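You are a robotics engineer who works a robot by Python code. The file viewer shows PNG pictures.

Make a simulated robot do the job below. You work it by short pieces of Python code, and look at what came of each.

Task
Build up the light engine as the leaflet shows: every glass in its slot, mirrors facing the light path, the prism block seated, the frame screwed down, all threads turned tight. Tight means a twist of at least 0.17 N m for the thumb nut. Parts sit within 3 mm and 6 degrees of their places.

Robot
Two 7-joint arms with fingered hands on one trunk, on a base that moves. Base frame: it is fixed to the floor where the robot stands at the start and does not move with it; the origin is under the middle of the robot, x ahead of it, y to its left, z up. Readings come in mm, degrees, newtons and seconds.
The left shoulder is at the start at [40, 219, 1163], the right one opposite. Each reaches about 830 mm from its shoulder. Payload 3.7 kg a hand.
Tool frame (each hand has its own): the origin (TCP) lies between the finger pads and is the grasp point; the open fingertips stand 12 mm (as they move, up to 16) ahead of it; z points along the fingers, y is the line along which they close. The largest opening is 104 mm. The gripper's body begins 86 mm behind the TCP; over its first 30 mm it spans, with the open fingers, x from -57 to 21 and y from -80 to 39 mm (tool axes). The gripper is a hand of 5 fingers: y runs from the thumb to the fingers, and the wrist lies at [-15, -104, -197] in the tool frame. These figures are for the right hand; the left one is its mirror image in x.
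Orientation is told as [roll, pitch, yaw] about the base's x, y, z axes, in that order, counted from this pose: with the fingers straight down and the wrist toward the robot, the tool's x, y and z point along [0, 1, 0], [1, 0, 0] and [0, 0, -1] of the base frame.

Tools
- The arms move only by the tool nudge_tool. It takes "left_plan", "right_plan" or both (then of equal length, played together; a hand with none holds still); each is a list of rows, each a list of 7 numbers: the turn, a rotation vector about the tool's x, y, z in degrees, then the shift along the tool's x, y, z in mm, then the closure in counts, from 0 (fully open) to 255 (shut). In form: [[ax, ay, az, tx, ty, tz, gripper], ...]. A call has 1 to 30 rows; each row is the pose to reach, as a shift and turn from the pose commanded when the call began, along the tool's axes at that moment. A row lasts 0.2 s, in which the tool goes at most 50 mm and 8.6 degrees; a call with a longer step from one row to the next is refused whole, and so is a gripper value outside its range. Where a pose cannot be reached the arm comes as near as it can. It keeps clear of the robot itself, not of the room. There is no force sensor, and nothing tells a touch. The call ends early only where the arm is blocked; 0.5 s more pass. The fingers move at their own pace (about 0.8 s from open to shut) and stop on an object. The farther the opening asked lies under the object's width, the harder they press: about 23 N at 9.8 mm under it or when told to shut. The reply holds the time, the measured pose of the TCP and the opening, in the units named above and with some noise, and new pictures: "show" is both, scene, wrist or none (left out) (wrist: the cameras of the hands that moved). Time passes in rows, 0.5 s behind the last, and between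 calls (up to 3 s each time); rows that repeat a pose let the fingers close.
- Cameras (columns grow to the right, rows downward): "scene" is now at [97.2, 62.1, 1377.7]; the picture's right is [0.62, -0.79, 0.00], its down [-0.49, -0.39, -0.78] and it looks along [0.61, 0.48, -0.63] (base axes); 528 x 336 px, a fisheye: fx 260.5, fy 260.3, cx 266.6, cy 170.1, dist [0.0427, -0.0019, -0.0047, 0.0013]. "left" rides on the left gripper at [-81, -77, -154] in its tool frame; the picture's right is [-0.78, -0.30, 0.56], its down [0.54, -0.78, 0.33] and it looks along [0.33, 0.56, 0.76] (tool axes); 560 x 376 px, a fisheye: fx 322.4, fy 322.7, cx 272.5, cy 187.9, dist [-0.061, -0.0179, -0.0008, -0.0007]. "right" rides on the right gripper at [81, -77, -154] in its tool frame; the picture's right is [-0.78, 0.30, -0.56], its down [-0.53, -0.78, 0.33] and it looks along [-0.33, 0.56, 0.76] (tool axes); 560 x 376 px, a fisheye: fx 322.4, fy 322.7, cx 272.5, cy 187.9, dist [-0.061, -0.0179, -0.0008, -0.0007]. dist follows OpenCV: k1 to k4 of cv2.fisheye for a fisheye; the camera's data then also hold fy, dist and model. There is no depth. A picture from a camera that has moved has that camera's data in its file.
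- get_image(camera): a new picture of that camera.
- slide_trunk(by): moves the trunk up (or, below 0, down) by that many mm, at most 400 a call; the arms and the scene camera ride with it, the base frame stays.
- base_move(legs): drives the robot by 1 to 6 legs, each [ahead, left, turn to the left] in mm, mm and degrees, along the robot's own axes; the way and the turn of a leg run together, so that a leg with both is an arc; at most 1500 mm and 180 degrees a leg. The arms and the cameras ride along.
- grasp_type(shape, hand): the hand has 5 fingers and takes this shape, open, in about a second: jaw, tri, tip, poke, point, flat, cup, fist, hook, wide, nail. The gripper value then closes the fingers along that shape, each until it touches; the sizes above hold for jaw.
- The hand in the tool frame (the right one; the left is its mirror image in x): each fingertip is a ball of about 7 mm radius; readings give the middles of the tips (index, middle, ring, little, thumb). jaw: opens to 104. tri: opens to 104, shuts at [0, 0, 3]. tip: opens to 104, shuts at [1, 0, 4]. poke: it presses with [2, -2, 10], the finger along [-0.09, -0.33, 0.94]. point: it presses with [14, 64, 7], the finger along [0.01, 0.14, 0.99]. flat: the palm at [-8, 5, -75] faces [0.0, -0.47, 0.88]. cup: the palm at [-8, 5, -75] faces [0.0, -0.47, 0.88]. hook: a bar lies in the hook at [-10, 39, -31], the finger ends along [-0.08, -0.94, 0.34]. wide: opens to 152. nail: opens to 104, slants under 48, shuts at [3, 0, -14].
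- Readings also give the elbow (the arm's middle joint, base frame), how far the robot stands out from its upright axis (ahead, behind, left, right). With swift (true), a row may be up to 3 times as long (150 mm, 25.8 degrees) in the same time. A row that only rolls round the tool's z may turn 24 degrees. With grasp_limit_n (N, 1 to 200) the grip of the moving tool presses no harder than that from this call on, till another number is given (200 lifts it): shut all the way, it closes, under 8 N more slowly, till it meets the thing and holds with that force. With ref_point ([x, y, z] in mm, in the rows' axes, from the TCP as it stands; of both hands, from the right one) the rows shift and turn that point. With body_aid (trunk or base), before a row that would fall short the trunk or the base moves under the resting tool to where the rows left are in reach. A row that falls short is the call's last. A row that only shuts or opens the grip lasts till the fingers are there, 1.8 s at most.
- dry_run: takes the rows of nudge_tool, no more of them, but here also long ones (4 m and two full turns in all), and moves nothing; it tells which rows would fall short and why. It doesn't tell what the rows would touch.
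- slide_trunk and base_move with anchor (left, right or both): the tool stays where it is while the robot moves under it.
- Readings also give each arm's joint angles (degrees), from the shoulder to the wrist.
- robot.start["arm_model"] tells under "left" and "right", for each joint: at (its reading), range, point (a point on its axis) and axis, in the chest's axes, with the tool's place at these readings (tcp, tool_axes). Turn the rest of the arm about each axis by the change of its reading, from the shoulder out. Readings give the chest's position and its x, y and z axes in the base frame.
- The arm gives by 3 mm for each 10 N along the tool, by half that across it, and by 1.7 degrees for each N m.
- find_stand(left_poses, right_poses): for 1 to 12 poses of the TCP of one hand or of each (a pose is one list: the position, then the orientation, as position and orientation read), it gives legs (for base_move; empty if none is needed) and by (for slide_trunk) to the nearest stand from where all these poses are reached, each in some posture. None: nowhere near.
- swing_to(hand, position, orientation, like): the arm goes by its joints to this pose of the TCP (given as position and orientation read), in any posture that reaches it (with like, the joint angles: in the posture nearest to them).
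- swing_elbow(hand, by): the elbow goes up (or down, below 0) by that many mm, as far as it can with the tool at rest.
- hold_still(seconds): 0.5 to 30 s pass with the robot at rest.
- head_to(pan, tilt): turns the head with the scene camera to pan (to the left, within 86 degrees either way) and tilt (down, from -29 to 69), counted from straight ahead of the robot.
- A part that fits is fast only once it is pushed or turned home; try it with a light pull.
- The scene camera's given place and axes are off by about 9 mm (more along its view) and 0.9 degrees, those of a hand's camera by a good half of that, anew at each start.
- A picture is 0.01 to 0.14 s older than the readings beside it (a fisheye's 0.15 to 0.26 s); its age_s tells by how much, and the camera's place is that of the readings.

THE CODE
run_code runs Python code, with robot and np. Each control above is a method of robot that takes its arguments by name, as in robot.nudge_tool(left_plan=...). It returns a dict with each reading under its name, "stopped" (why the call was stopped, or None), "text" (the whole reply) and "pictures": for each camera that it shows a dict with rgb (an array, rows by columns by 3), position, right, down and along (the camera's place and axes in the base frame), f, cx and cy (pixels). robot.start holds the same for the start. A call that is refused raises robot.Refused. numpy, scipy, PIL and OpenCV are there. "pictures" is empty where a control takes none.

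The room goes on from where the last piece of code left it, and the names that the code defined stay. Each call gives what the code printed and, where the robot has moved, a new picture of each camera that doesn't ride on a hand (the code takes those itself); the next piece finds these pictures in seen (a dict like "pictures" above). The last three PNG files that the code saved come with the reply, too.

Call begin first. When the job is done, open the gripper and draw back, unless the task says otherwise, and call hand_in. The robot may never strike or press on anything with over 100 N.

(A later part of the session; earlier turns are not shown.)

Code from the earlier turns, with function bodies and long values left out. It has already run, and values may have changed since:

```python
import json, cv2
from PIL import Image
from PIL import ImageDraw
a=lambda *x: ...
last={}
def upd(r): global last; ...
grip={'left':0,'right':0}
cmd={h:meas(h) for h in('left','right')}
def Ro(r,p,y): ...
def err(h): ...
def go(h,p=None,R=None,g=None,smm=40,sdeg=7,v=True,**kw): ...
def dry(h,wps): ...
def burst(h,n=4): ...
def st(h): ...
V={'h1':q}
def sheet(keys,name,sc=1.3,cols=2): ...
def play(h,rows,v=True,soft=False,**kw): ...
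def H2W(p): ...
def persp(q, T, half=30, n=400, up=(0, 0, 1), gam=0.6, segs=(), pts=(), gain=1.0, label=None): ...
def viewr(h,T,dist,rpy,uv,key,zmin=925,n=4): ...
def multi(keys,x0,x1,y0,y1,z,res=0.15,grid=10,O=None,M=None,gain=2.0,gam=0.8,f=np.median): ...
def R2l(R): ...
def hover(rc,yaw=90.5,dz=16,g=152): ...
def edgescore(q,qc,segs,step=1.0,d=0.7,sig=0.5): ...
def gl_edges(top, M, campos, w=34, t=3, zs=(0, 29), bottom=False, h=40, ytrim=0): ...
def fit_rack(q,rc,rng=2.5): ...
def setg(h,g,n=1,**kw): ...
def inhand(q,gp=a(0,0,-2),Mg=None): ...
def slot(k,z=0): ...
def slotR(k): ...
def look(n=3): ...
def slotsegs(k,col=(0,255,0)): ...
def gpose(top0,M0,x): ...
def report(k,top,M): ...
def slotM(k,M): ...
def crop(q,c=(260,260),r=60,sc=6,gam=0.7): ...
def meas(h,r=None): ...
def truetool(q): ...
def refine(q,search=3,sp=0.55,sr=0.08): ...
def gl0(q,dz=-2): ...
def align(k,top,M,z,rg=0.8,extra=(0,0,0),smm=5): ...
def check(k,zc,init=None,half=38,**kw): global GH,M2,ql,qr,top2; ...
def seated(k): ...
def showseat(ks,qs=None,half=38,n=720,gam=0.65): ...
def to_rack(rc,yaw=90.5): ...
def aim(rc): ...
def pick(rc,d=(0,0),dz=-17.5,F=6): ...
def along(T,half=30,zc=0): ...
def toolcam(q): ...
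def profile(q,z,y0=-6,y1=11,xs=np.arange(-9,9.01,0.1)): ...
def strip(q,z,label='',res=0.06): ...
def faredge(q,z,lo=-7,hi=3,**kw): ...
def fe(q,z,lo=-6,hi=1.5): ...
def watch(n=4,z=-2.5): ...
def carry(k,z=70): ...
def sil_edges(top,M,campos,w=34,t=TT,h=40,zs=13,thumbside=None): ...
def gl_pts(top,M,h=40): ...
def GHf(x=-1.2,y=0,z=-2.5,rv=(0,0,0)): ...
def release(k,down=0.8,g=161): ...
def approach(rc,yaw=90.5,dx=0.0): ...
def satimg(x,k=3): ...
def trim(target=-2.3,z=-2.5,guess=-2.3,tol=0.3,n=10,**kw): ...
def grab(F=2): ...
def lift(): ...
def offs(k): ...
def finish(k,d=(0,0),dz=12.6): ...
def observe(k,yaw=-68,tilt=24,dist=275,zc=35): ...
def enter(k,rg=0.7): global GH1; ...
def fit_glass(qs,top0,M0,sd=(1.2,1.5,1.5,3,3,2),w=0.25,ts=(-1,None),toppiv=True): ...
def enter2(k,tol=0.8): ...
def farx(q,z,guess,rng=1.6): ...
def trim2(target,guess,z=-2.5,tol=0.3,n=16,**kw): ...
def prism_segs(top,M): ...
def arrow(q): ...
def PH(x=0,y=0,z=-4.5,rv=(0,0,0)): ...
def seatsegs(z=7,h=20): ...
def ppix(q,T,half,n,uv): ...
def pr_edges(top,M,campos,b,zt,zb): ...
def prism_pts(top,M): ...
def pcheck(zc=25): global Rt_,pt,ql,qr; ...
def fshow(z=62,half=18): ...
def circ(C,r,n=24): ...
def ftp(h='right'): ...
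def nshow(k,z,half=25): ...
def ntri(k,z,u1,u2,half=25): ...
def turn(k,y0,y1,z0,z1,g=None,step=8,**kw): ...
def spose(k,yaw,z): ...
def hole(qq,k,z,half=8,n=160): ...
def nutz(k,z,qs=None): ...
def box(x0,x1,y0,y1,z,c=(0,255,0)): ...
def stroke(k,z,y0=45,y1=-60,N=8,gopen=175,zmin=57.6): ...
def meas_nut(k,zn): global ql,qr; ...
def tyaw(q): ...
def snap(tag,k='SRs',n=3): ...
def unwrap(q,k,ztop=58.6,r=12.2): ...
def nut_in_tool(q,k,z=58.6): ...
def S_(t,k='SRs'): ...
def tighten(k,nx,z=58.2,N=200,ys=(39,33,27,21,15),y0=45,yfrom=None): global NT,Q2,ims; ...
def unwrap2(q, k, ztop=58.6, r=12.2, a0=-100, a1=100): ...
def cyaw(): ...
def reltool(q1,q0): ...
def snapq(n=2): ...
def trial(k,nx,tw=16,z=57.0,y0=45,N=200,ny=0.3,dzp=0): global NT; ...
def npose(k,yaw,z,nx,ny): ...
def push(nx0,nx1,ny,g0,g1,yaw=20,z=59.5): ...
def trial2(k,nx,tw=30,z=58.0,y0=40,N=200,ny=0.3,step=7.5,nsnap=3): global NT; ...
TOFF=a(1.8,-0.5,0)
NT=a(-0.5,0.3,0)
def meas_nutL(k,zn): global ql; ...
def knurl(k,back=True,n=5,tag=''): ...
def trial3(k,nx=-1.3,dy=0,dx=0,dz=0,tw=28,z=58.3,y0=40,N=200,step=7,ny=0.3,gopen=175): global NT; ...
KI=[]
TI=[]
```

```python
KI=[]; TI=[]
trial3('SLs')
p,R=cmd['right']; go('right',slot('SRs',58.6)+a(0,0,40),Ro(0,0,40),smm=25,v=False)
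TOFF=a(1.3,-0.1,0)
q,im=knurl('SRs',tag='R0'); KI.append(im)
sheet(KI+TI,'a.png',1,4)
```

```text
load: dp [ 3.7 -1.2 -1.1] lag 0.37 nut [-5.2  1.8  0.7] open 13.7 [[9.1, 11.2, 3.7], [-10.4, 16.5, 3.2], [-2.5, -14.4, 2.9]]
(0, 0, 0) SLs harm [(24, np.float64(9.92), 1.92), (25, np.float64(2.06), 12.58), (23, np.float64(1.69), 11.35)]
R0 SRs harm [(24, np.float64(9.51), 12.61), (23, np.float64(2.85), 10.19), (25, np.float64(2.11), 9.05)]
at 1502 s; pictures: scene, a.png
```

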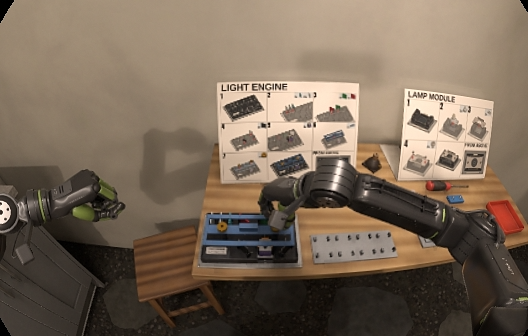

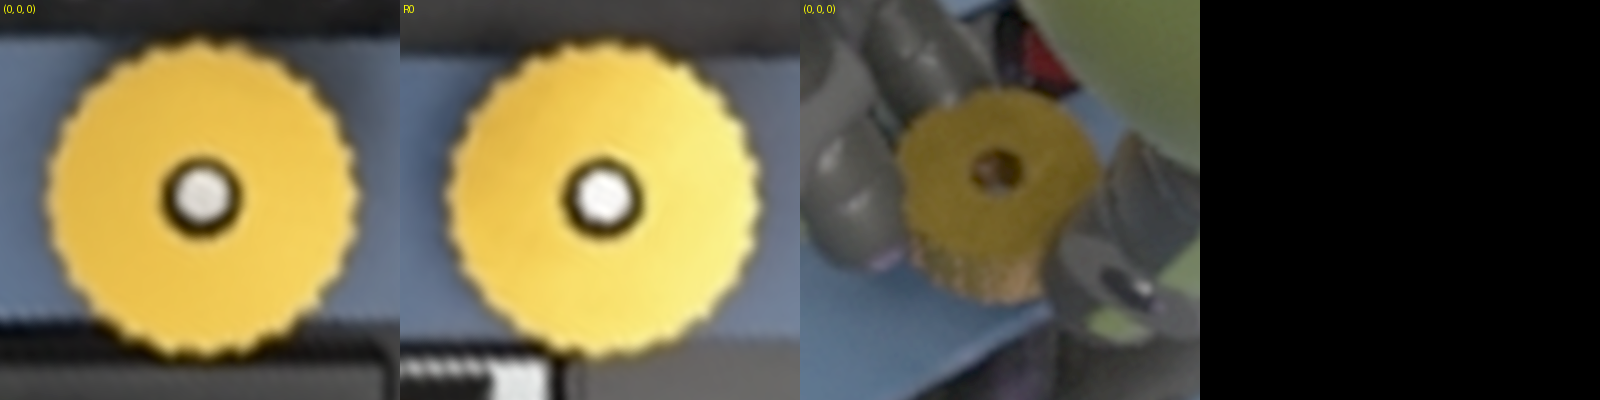

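```python
KI=[]; TI=[]
go('right',slot('SLs',58.6)+a(0,0,40),Ro(0,0,40),smm=25,v=False)
TOFF=a(1.8,-0.5,0)
trial3('SLs',nx=-0.6,N=14,tw=21)
trial3('SLs',nx=-0.6,N=200,tw=21)
meas_nutL('SLs',58.6); meas_nutL('SRs',58.6)
sheet(KI+TI,'a.png',1,4)
```

```text
load: dp [ 0.9 -0.7 -0.2] lag 0.24 nut [-1.7  1.3 -0.1] open 16.8 [[8.7, 15.0, 4.7], [-9.1, 16.0, 3.6], [-0.9, -15.8, 2.2]]
(0, 0, 0) SLs harm [(24, np.float64(10.31), 1.55), (23, np.float64(2.22), 11.25), (25, np.float64(2.07), 12.02)]
load: dp [ 1.4 -0.5 -0.4] lag 0.18 nut [-2.2  1.2  0.1] open 12.5 [[10.0, 13.0, 3.9], [-6.3, 16.1, 3.9], [-1.8, -17.5, 3.0]]
(0, 0, 0) SLs harm [(24, np.float64(10.76), 9.15), (25, np.float64(2.22), 5.46), (22, np.float64(1.34), 10.67)]
nut z 58.48 0.25
nut z 58.86 0.17
at 1527 s; pictures: scene, a.png
```

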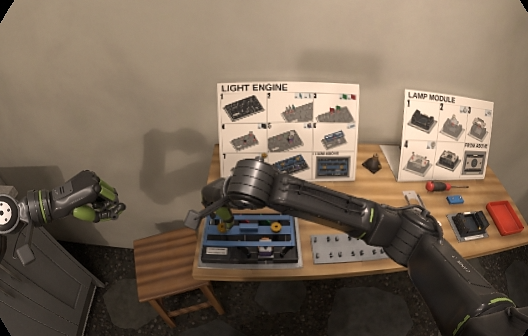

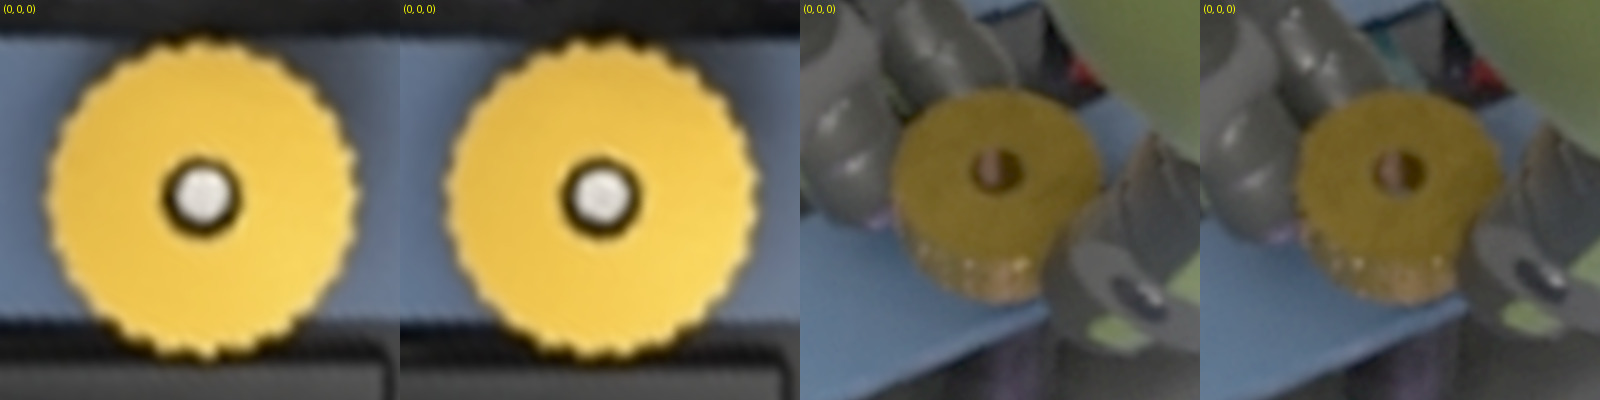

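```python
KI=[]; TI=[]
go('right',slot('SRs',58.6)+a(0,0,40),Ro(0,0,40),smm=25,v=False)
TOFF=a(1.3,-0.1,0)
trial3('SRs',nx=-0.8,N=17,tw=21)
trial3('SRs',nx=-1.3,N=200,tw=21)
sheet(KI+TI,'a.png',1,4)
```

```text
load: dp [-1.6 -0.2 -0.1] lag -0.05 nut [ 0.6  0.8 -0.2] open 16.6 [[8.8, 15.0, 4.2], [-10.5, 13.5, 3.2], [-2.8, -15.9, 2.5]]
(0, 0, 0) SRs harm [(24, np.float64(10.78), 12.2), (25, np.float64(2.45), 9.09), (23, np.float64(2.41), 8.59)]
load: dp [-2.  -0.4  0.2] lag -0.14 nut [ 0.4  1.1 -0.4] open 13.4 [[9.9, 15.2, 4.8], [-10.2, 13.3, 2.7], [-3.5, -14.9, 3.3]]
(0, 0, 0) SRs harm [(24, np.float64(10.08), 11.68), (25, np.float64(2.12), 8.27), (23, np.float64(1.55), 8.13)]
at 1551 s; pictures: scene, a.png
```

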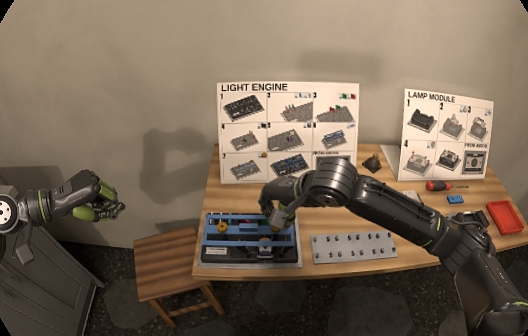

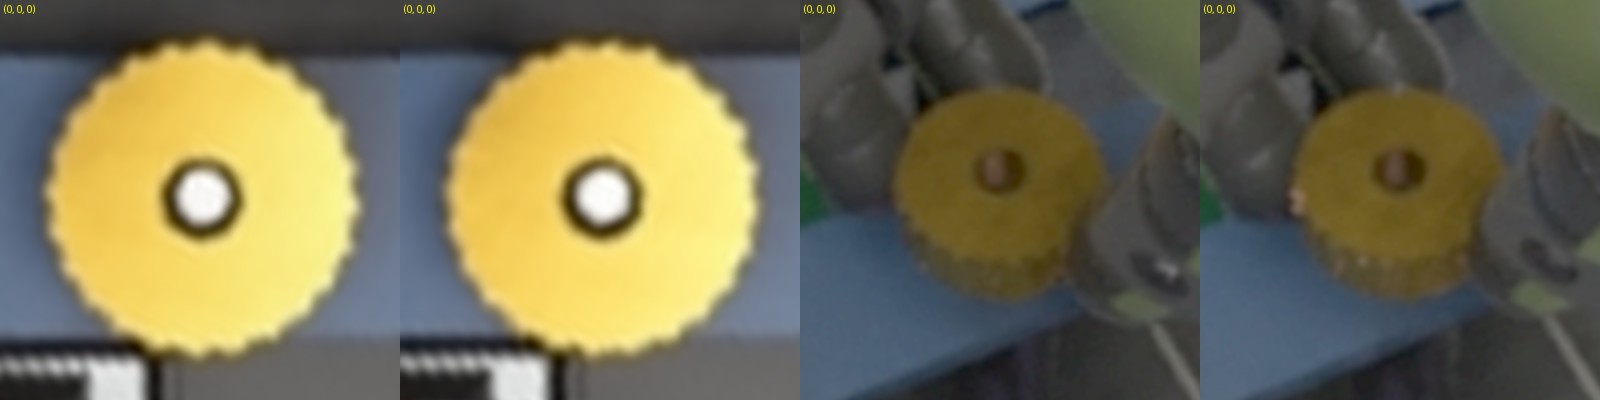

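```python
KI=[]; TI=[]
trial3('SRs',nx=-2.6,dy=5,tw=24,z=58.6)
sheet(KI+TI,'a.png',1,4)
```

```text
load: dp [-0.1  2.6 -1.4] lag 0.45 nut [-2.7  3.1  1.4] open 14.5 [[10.1, 12.5, 4.4], [-6.8, 18.4, 4.4], [4.9, -12.8, 2.5]]
(0, 5, 0) SRs harm [(24, np.float64(9.87), 6.33), (23, np.float64(3.54), 2.74), (25, np.float64(2.28), 3.56)]
at 1565 s; pictures: scene, a.png
```

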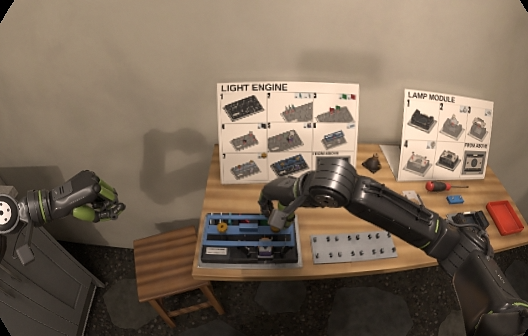

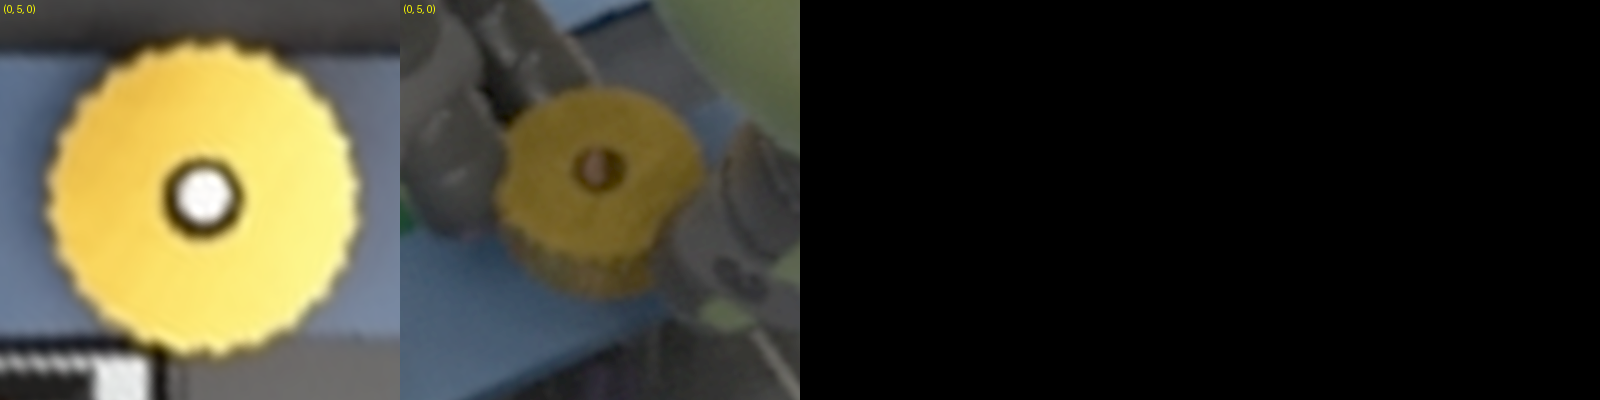

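```python
KI=[]; TI=[]
trial3('SRs',nx=-1.8,dy=7,tw=26,z=58.4)
trial3('SRs',nx=-1.8,dy=-6,tw=26,z=58.4)
meas_nutL('SLs',58.6); meas_nutL('SRs',58.6)
sheet(KI+TI,'a.png',1,4)
```

```text
load: dp [ 0.2  3.4 -1.1] lag 0.4 nut [-2.2  4.2  0.9] open 15.3 [[9.3, 14.4, 3.8], [-8.0, 18.3, 3.1], [-3.4, -12.8, 1.1]]
(0, 7, 0) SRs harm [(24, np.float64(10.15), 1.5), (23, np.float64(2.86), 13.93), (25, np.float64(1.78), 13.23)]
load: dp [ 0.4 -3.9 -0.1] lag 0.39 nut [-2.3 -1.5 -0.1] open 15.0 [[8.3, 11.0, 1.9], [-7.6, 13.8, 2.9], [-4.8, -18.3, 1.7]]
(0, -6, 0) SRs harm [(24, np.float64(9.59), 10.97), (23, np.float64(2.09), 7.82), (25, np.float64(1.96), 7.37)]
nut z 58.42 0.06
nut z 58.8 0.15
at 1592 s; pictures: scene, a.png
```

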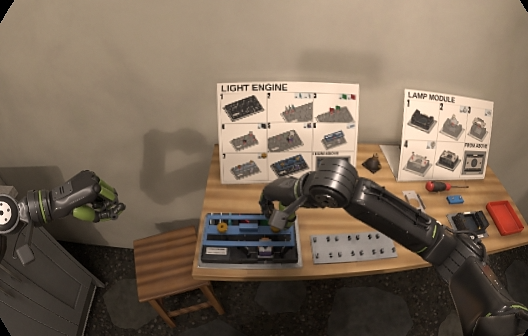

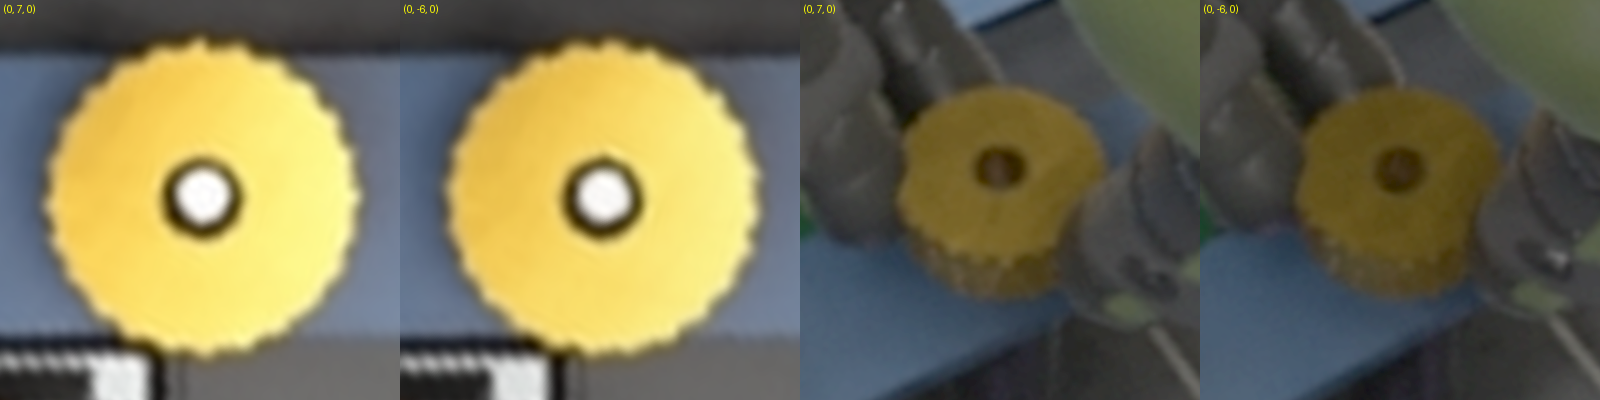

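```python
KI=[]; TI=[]
trial3('SRs',nx=-1.8,dy=7,tw=32,z=58.4)
trial3('SRs',nx=-1.8,dy=7,tw=32,z=58.4)
trial3('SRs',nx=-1.8,dy=7,tw=32,z=58.4)
meas_nutL('SLs',58.6); meas_nutL('SRs',58.6)
sheet(KI+TI,'a.png',1,3)
```

```text
load: dp [-1.1  3.1 -0.7] lag 0.27 nut [-0.9  4.6  0.6] open 15.7 [[11.1, 14.2, 4.2], [-10.2, 15.3, 2.9], [-2.3, -12.9, 1.1]]
(0, 7, 0) SRs harm [(24, np.float64(10.36), 10.78), (23, np.float64(2.31), 7.18), (25, np.float64(2.07), 7.47)]
load: dp [-1.1  3.4 -0.9] lag 0.48 nut [-0.9  4.3  0.7] open 15.8 [[11.2, 15.9, 3.7], [-10.6, 15.2, 4.6], [-2.0, -12.9, 0.8]]
(0, 7, 0) SRs harm [(24, np.float64(9.85), 10.6), (23, np.float64(3.25), 7.05), (25, np.float64(2.27), 6.73)]
load: dp [ 1.4  3.4 -1.1] lag 0.67 nut [-3.4  4.3  1. ] open 18.6 [[9.2, 14.7, 3.0], [-9.3, 19.6, 3.5], [-3.8, -13.0, 1.4]]
(0, 7, 0) SRs harm [(24, np.float64(10.27), 7.62), (23, np.float64(2.64), 3.15), (25, np.float64(1.69), 4.93)]
nut z 58.34 0.01
nut z 58.74 0.08
at 1636 s; pictures: scene, a.png
```

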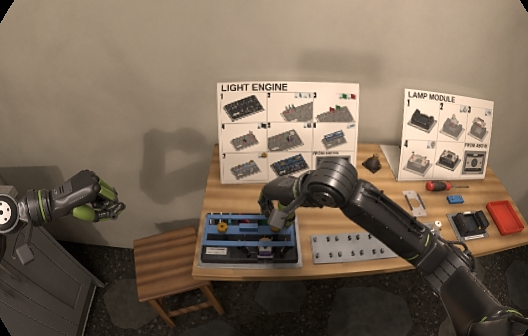

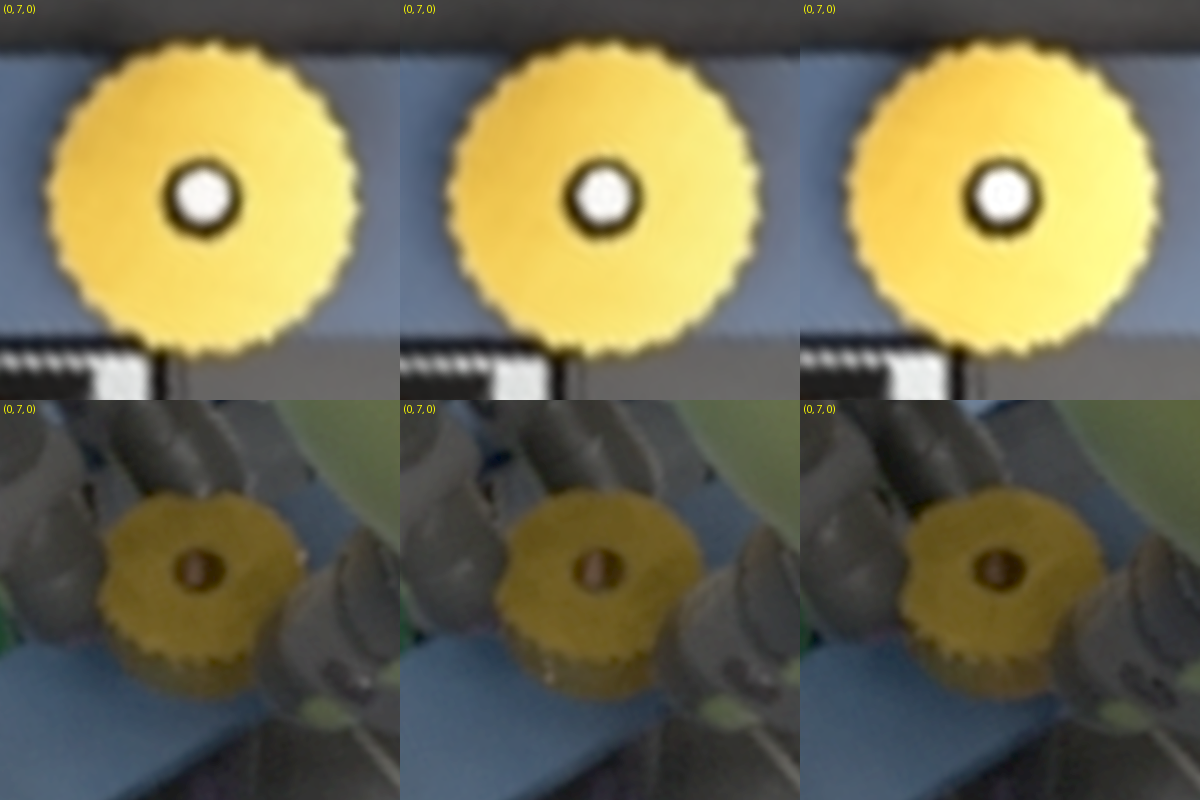

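```python
KI=[]; TI=[]
go('right',slot('SLs',58.6)+a(0,0,40),Ro(0,0,40),smm=25,v=False)
TOFF=a(1.8,-0.5,0)
for i in range(3): trial3('SLs',nx=-1.2,dy=7,tw=32,z=58.4)
meas_nutL('SLs',58.6); meas_nutL('SRs',58.6)
sheet(KI+TI,'a.png',1,3)
```

```text
load: dp [0.5 3.5 0.4] lag 0.15 nut [-1.9  4.2 -0.6] open 16.7 [[8.9, 16.8, 3.8], [-10.4, 15.8, 4.3], [-3.8, -12.9, 0.9]]
(0, 7, 0) SLs harm [(24, np.float64(9.81), 11.29), (25, np.float64(2.91), 8.08), (23, np.float64(1.38), 5.85)]
load: dp [ 0.1  3.  -0.9] lag 0.38 nut [-1.5  4.6  0.7] open 16.5 [[10.1, 16.5, 3.6], [-10.6, 16.1, 4.3], [-1.7, -13.6, 0.2]]
(0, 7, 0) SLs harm [(24, np.float64(10.26), 8.75), (25, np.float64(2.11), 4.93), (23, np.float64(1.74), 3.39)]
load: dp [ 0.4  3.2 -1.4] lag 0.15 nut [-1.8  4.4  1.2] open 16.6 [[11.1, 16.4, 3.9], [-8.3, 18.2, 4.3], [-3.1, -12.6, 1.8]]
(0, 7, 0) SLs harm [(24, np.float64(10.31), 5.86), (25, np.float64(1.98), 1.81), (21, np.float64(1.39), 17.08)]
nut z 58.4 0.12
nut z 58.8 0.16
at 1681 s; pictures: scene, a.png
```

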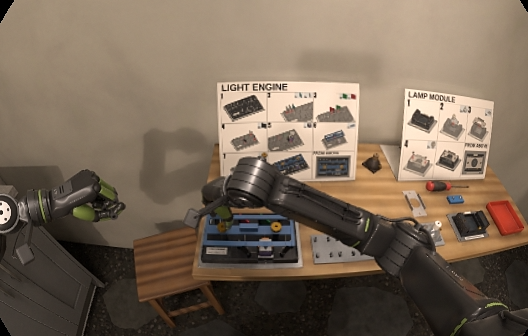

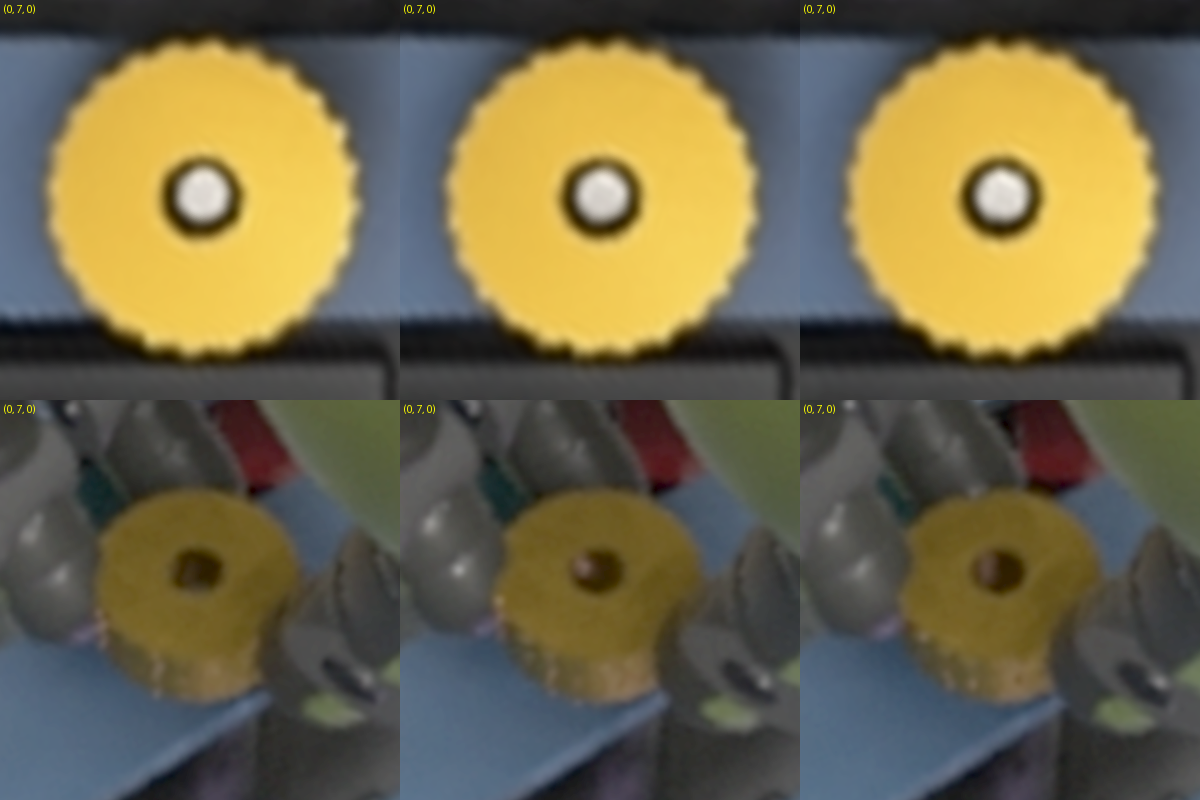

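```python
KI=[]; TI=[]
trial3('SLs',nx=-1.4,dy=-6,tw=32,z=58.4)
trial3('SLs',nx=-1.8,dy=7,tw=32,z=58.4)
trial3('SLs',nx=-1.8,dy=7,tw=32,z=58.4)
meas_nutL('SLs',58.6); meas_nutL('SRs',58.6)
sheet(KI+TI,'a.png',1,3)
```

```text
load: dp [ 1.  -4.9 -0.1] lag 0.69 nut [-2.5 -0.5 -0.1] open 14.2 [[9.2, 10.2, 2.4], [-10.1, 14.3, 2.7], [-3.7, -17.3, 3.2]]
(0, -6, 0) SLs harm [(24, np.float64(10.83), 6.28), (25, np.float64(1.92), 2.0), (23, np.float64(1.72), 1.23)]
load: dp [ 1.7  3.4 -1.5] lag 0.3 nut [-3.7  4.2  1.3] open 15.8 [[9.8, 13.6, 3.6], [-8.8, 18.5, 3.7], [-3.2, -12.9, 1.8]]
(0, 7, 0) SLs harm [(24, np.float64(10.66), 6.58), (25, np.float64(1.95), 2.05), (22, np.float64(1.71), 7.93)]
load: dp [ 3.6  2.2 -0.6] lag 0.78 nut [-5.7  5.4  0.4] open 15.0 [[8.7, 9.1, 3.5], [-11.9, 17.8, 3.9], [11.4, 3.9, -3.8]]
(0, 7, 0) SLs harm [(24, np.float64(10.69), 6.6), (25, np.float64(1.85), 3.9), (23, np.float64(1.48), 2.78)]
nut z 58.3 0.14
nut z 58.82 0.03
at 1725 s; pictures: scene, a.png
```

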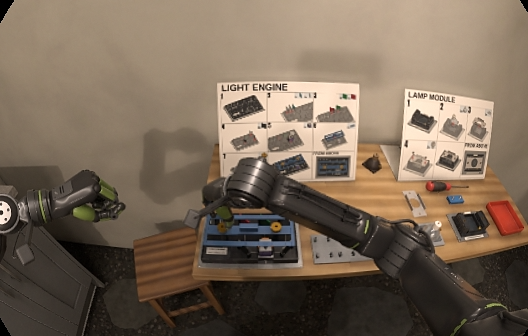

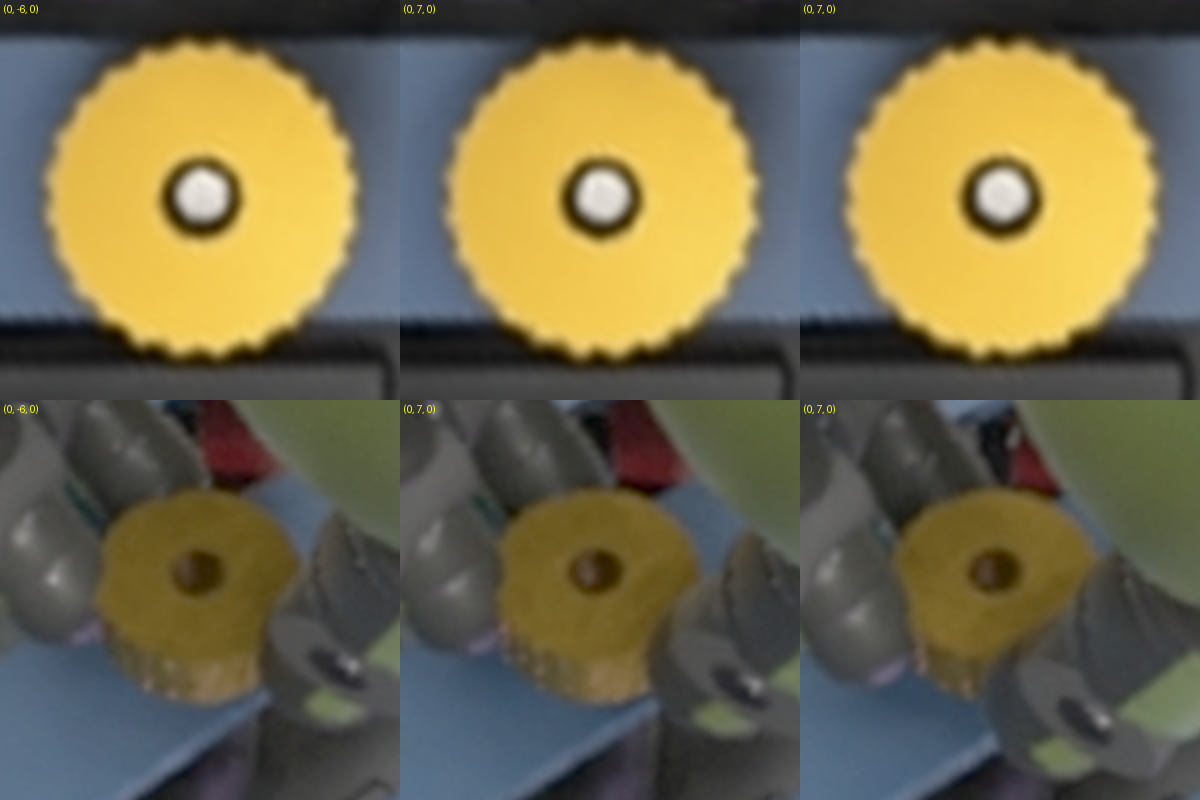

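```python
KI=[]; TI=[]
go('right',slot('SRs',58.6)+a(0,0,40),Ro(0,0,40),smm=25,v=False)
TOFF=a(1.3,-0.1,0)
trial3('SRs',nx=-1.8,dy=-6,tw=28,z=58.4)
meas_nutL('SLs',58.6); meas_nutL('SRs',58.6)
q,im=knurl('SLs',tag='Lfinal'); KI.append(im)
sheet(KI+TI,'a.png',1,3)
```

```text
load: dp [-0.5 -3.1  0.2] lag 0.08 nut [-1.5 -2.2 -0.4] open 13.2 [[8.4, 11.7, 3.9], [-8.5, 13.2, 2.9], [-4.0, -18.7, 2.7]]
(0, -6, 0) SRs harm [(24, np.float64(10.41), 6.15), (23, np.float64(2.56), 1.53), (25, np.float64(1.97), 2.65)]
nut z 58.42 0.02
nut z 58.76 0.06
Lfinal SLs harm [(24, np.float64(10.49), 6.78), (25, np.float64(1.91), 3.63), (26, np.float64(1.34), 4.76)]
at 1744 s; pictures: scene, a.png
```

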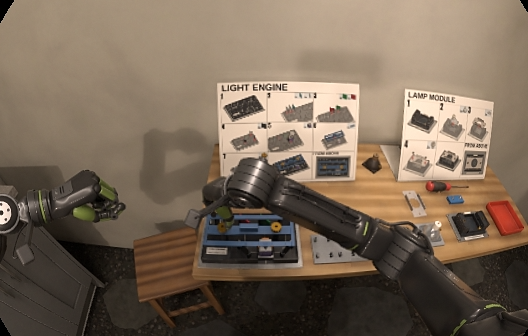

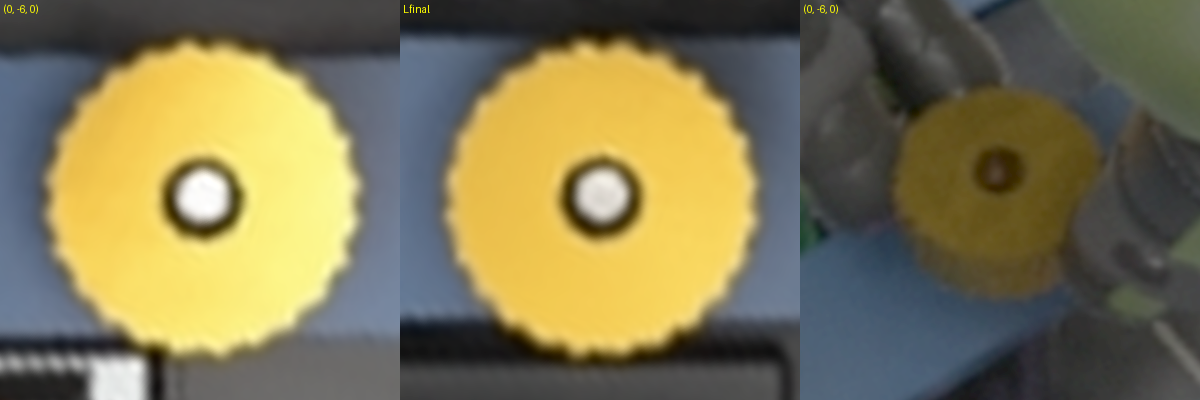

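```python
p,R=cmd['right']; go('right',p+a(0,-40,60),R,smm=25,v=False)
C=H2W([38,38,45])
viewr('right',C,290,(0,0,40),(110,270),'z1',zmin=950)
viewr('right',H2W([30,10,30]),300,(0,-15,45),(150,200),'z2',zmin=950)
viewr('right',H2W([40,90,30]),300,(0,-15,30),(180,150),'z3',zmin=950)
sheet([V[k]['rgb'] for k in('z1','z2','z3') if k in V],'a.png',1.5,1)
ks=[k for k in('z1','z2','z3') if k in V]
im=Image.fromarray(multi(ks,-25,100,-85,160,45,res=0.2,gain=1.3)); d=ImageDraw.Draw(im)
d.rectangle([(160-146)/0.2,(100-82)/0.2,(160+70)/0.2,(100+6)/0.2],outline=(255,0,0)); im.save('b.png')
```

```text
right p [ 697.26  563.33 1036.83] o [ 0.   0.  39.9] err [ 1.59 -0.56  0.68] [ 0.   0.  -0.1] open 31.9 q [ 62  16 -52  95  49 -84  19] elb [ 487.  261. 1102.] t 1746.6
z1 (array([ 0.66, -0.22, -0.11,  0.08,  0.06,  0.  ]), array([ 0,  1,  9, 11, 18]), 92)
right p [ 615.4   466.4  1000.53] o [ -0.2 -14.9  45.1] err [ 1.57 -2.95  1.52] [-0.21 -0.07  0.05] open 31.9 q [ 38  44 -42 125  50 -64  14] elb [ 363.  123. 1053.] t 1748.5
z2 (array([-0.14,  0.79, -0.53, -0.04,  0.02, -0.01]), array([ 3,  0,  0, 12, 14]), 73)
skip z3 [564.19 530.52 962.97] (np.float64(209.86950848722074), np.float64(938.8895367866262)) every row is in reach
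right fingertips at the last pose, as now bent (base frame): [[478.0, 642.0, 965.0], [489.0, 629.0, 965.0], [465.0, 587.0, 1014.0], [469.0, 577.0, 1020.0], [447.0, 605.0, 953.0]]
at 1749 s; pictures: scene, a.png, b.png
```

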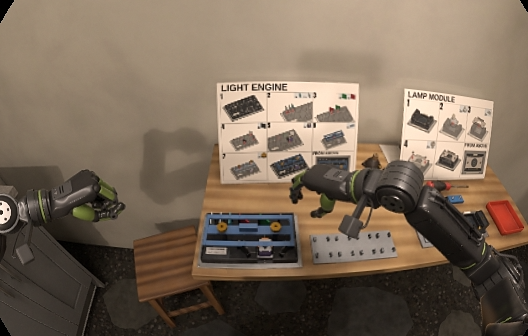

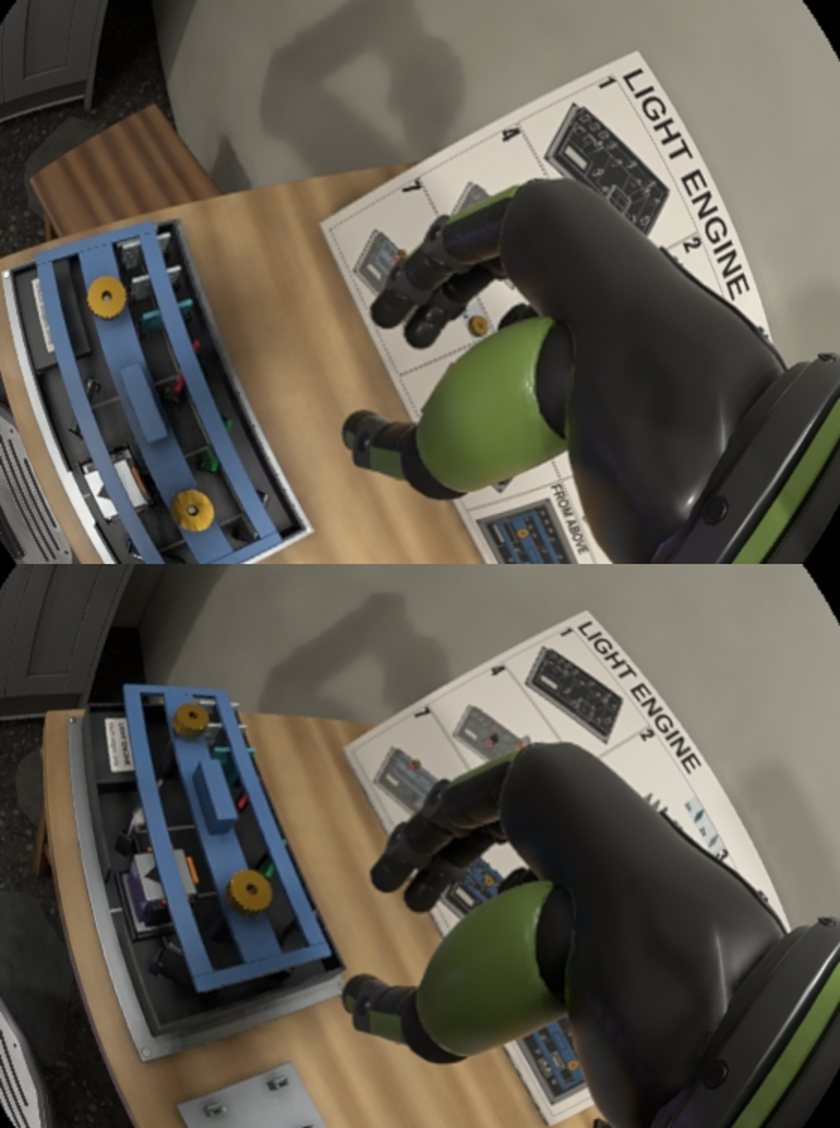

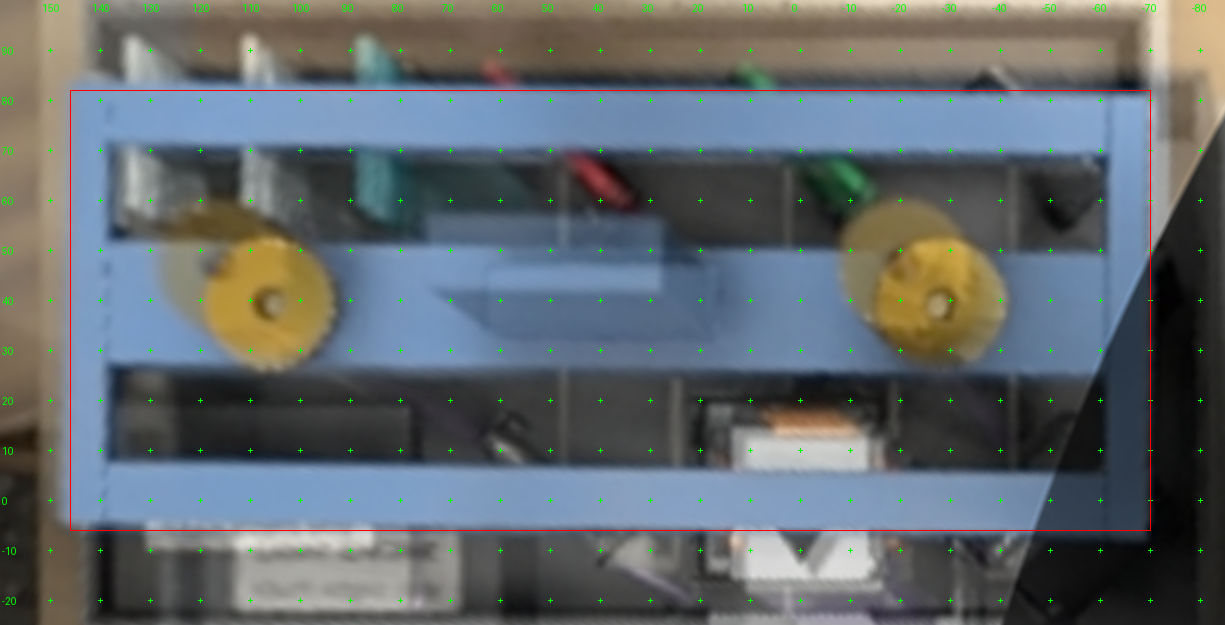

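```python
viewr('right',H2W([60,38,30]),290,(0,0,60),(120,200),'z4',zmin=950)
ks=[1,2,3,'red','green','A','B','C']
ims=[]
for key in('z1','z4'):
    if key not in V: continue
    for k in ks:
        t,M=seated(k); ims.append(persp(V[key],slot(k,25),36,300,gam=0.55,pts=gl_pts(t,M),label=str(k),up=(1,0,0) if key=='z1' else (1,0,0)))
sheet(ims,'a.png',1,4)
```

```text
right p [ 716.24  530.45 1008.43] o [ 0.1  0.3 60.1] err [ 2.93 -1.75  0.7 ] [-0.21  0.24  0.1 ] open 31.9 q [ 63  20 -52  84  66 -76 -11] elb [ 482.  238. 1105.] t 1750.4
z4 (array([ 0.59,  0.26, -0.02, -0.01,  0.07, -0.02]), array([ 0,  0,  2,  9, 17]), 80)
at 1751 s; pictures: scene, a.png
```

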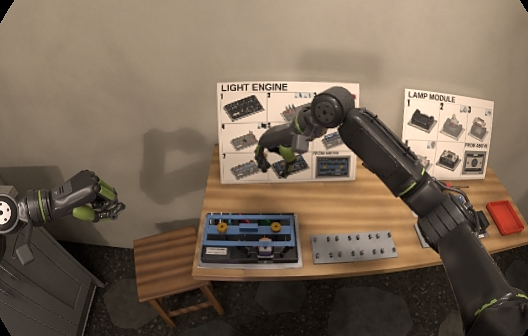

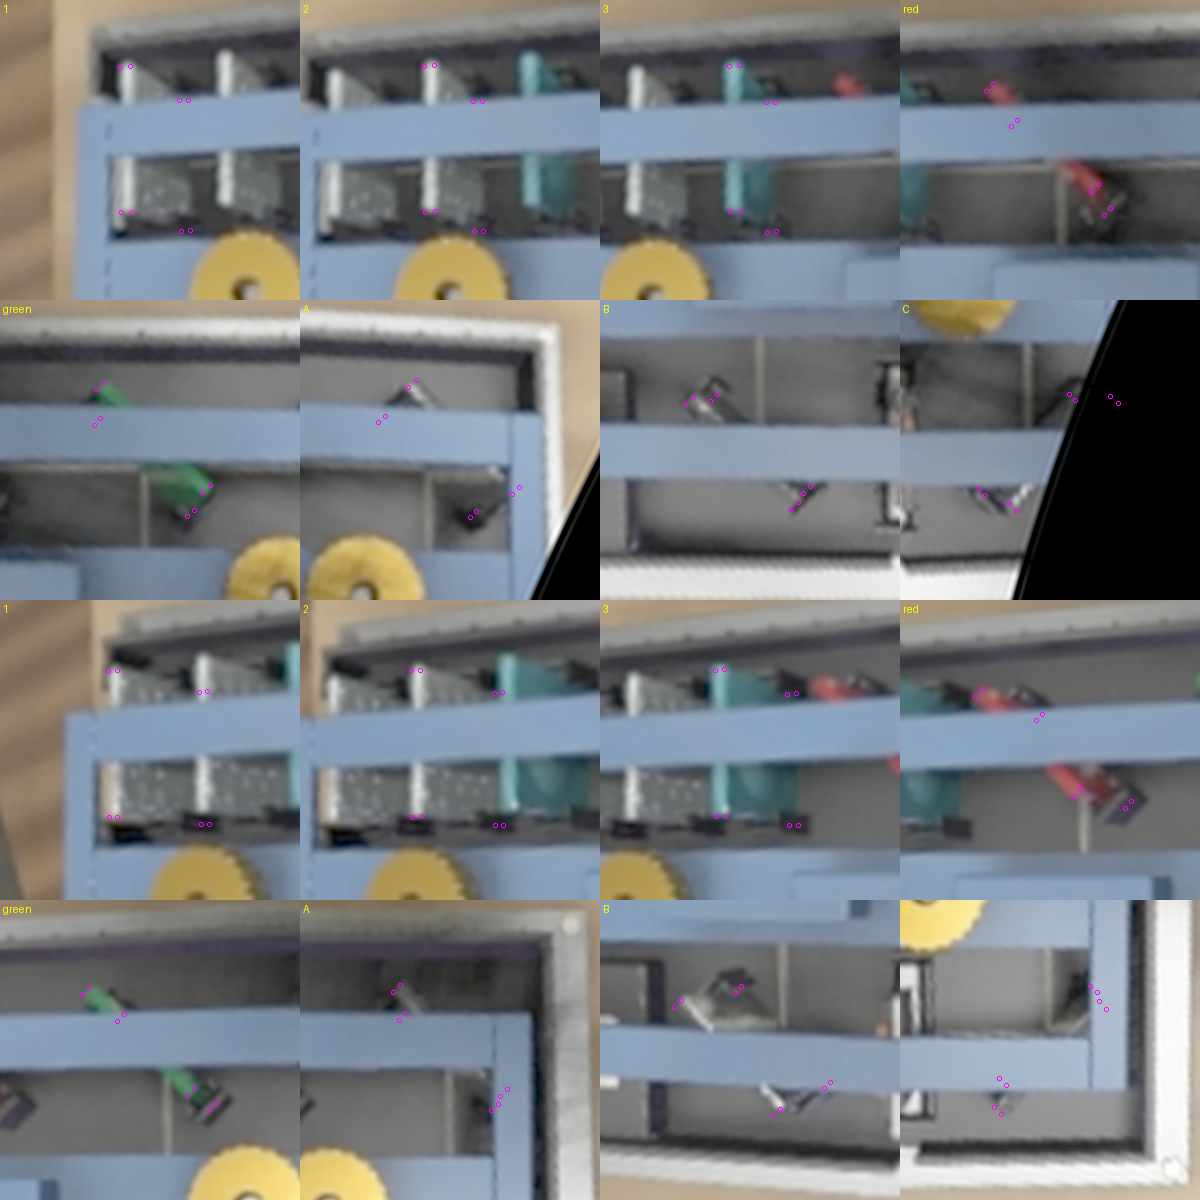

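```python
p,R=cmd['right']; go('right',p+a(-30,-40,70),Ro(0,0,45),smm=30,v=False)
P=a(520,300,1090); Rr=Ro(0,0,30); t=dry('right',[(P,Rr)]); print(t.split('\n')[0])
if 'every row' in t: go('right',P,Rr,smm=35)
setg('right',0,1,grasp_limit_n=200)
upd(robot.grasp_type(shape='jaw',hand='right')); upd(robot.grasp_type(shape='jaw',hand='left')); grip['left']=0
pl,Rl=cmd['left']; t=dry('left',[(pl+a(-30,30,30),Rl)]); print(t.split('\n')[0])
if 'every row' in t: go('left',pl+a(-30,30,30),Rl,g=0,smm=25)
st('right'); st('left')
r=robot.get_image(camera='scene')['pictures']['scene']['rgb']
sheet([cv2.resize(r[60:300,170:528],None,fx=3.5,fy=3.5,interpolation=cv2.INTER_LANCZOS4)],'a.png',1,1)
sheet([burst('left',2)['rgb']],'b.png',1.5,1)
```

```text
every row is in reach
right p [ 522.5   297.38 1091.63] o [ 0.2 -0.2 30. ] err [ 2.5  -2.62  1.63] [ 0.27 -0.07  0.  ] open 31.9 q [ 36  81 -20 138  84 -72  23] elb [ 255.   22. 1201.] t 1754.1
open 97.9 [ 8.6 56.4  3.3] [  0.2 -58.8   2.3] [ 2.21 -2.57  1.03]
every row is in reach
left p [ 527.65  867.61 1088.78] o [  0.3 -31.9 -50.3] err [0.09 0.65 0.22] [ 0.24 -0.13 -0.14] open 97.5 q [-34  60  47 122 119 -57 -47] elb [ 142. 1047. 1103.] t 1762.8
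right p [ 522.03  297.56 1091.13] o [ 0.2 -0.2 30. ] err [ 2.03 -2.44  1.13] [ 0.27 -0.07  0.  ] open 97.7 q [ 36  81 -20 138  84 -72  23] elb [ 255.   22. 1201.] t 1762.8
left p [ 527.65  867.61 1088.78] o [  0.3 -31.9 -50.3] err [0.09 0.65 0.22] [ 0.24 -0.13 -0.14] open 97.5 q [-34  60  47 122 119 -57 -47] elb [ 142. 1047. 1103.] t 1762.8
at 1764 s; pictures: scene, a.png, b.png
```

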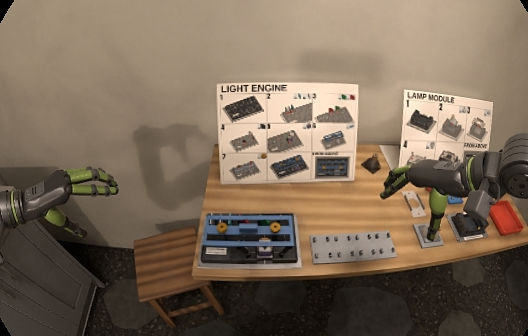

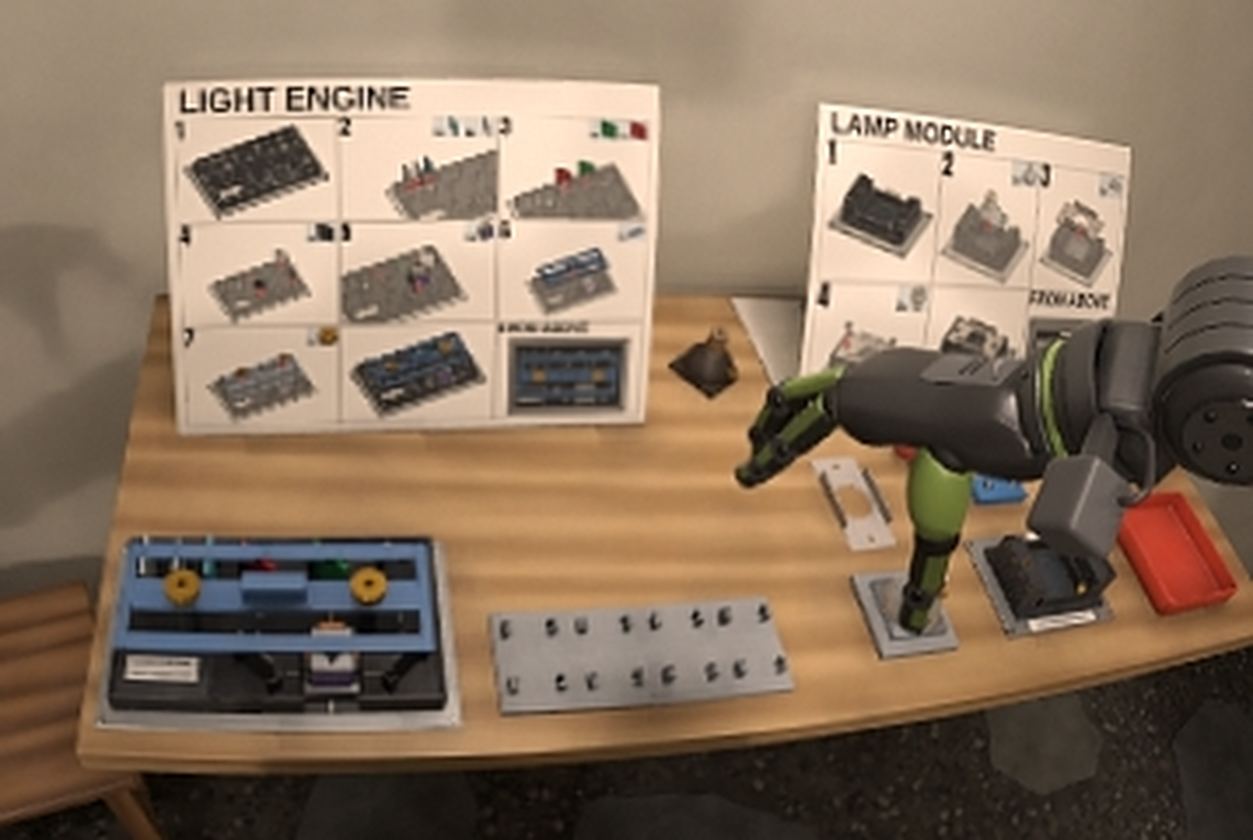

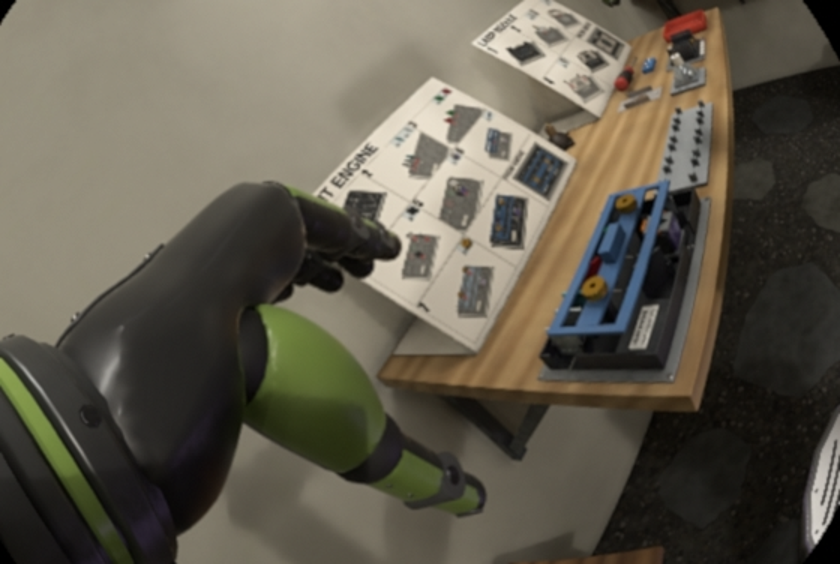

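Request:
hand_in()

```text
Handed in.
```

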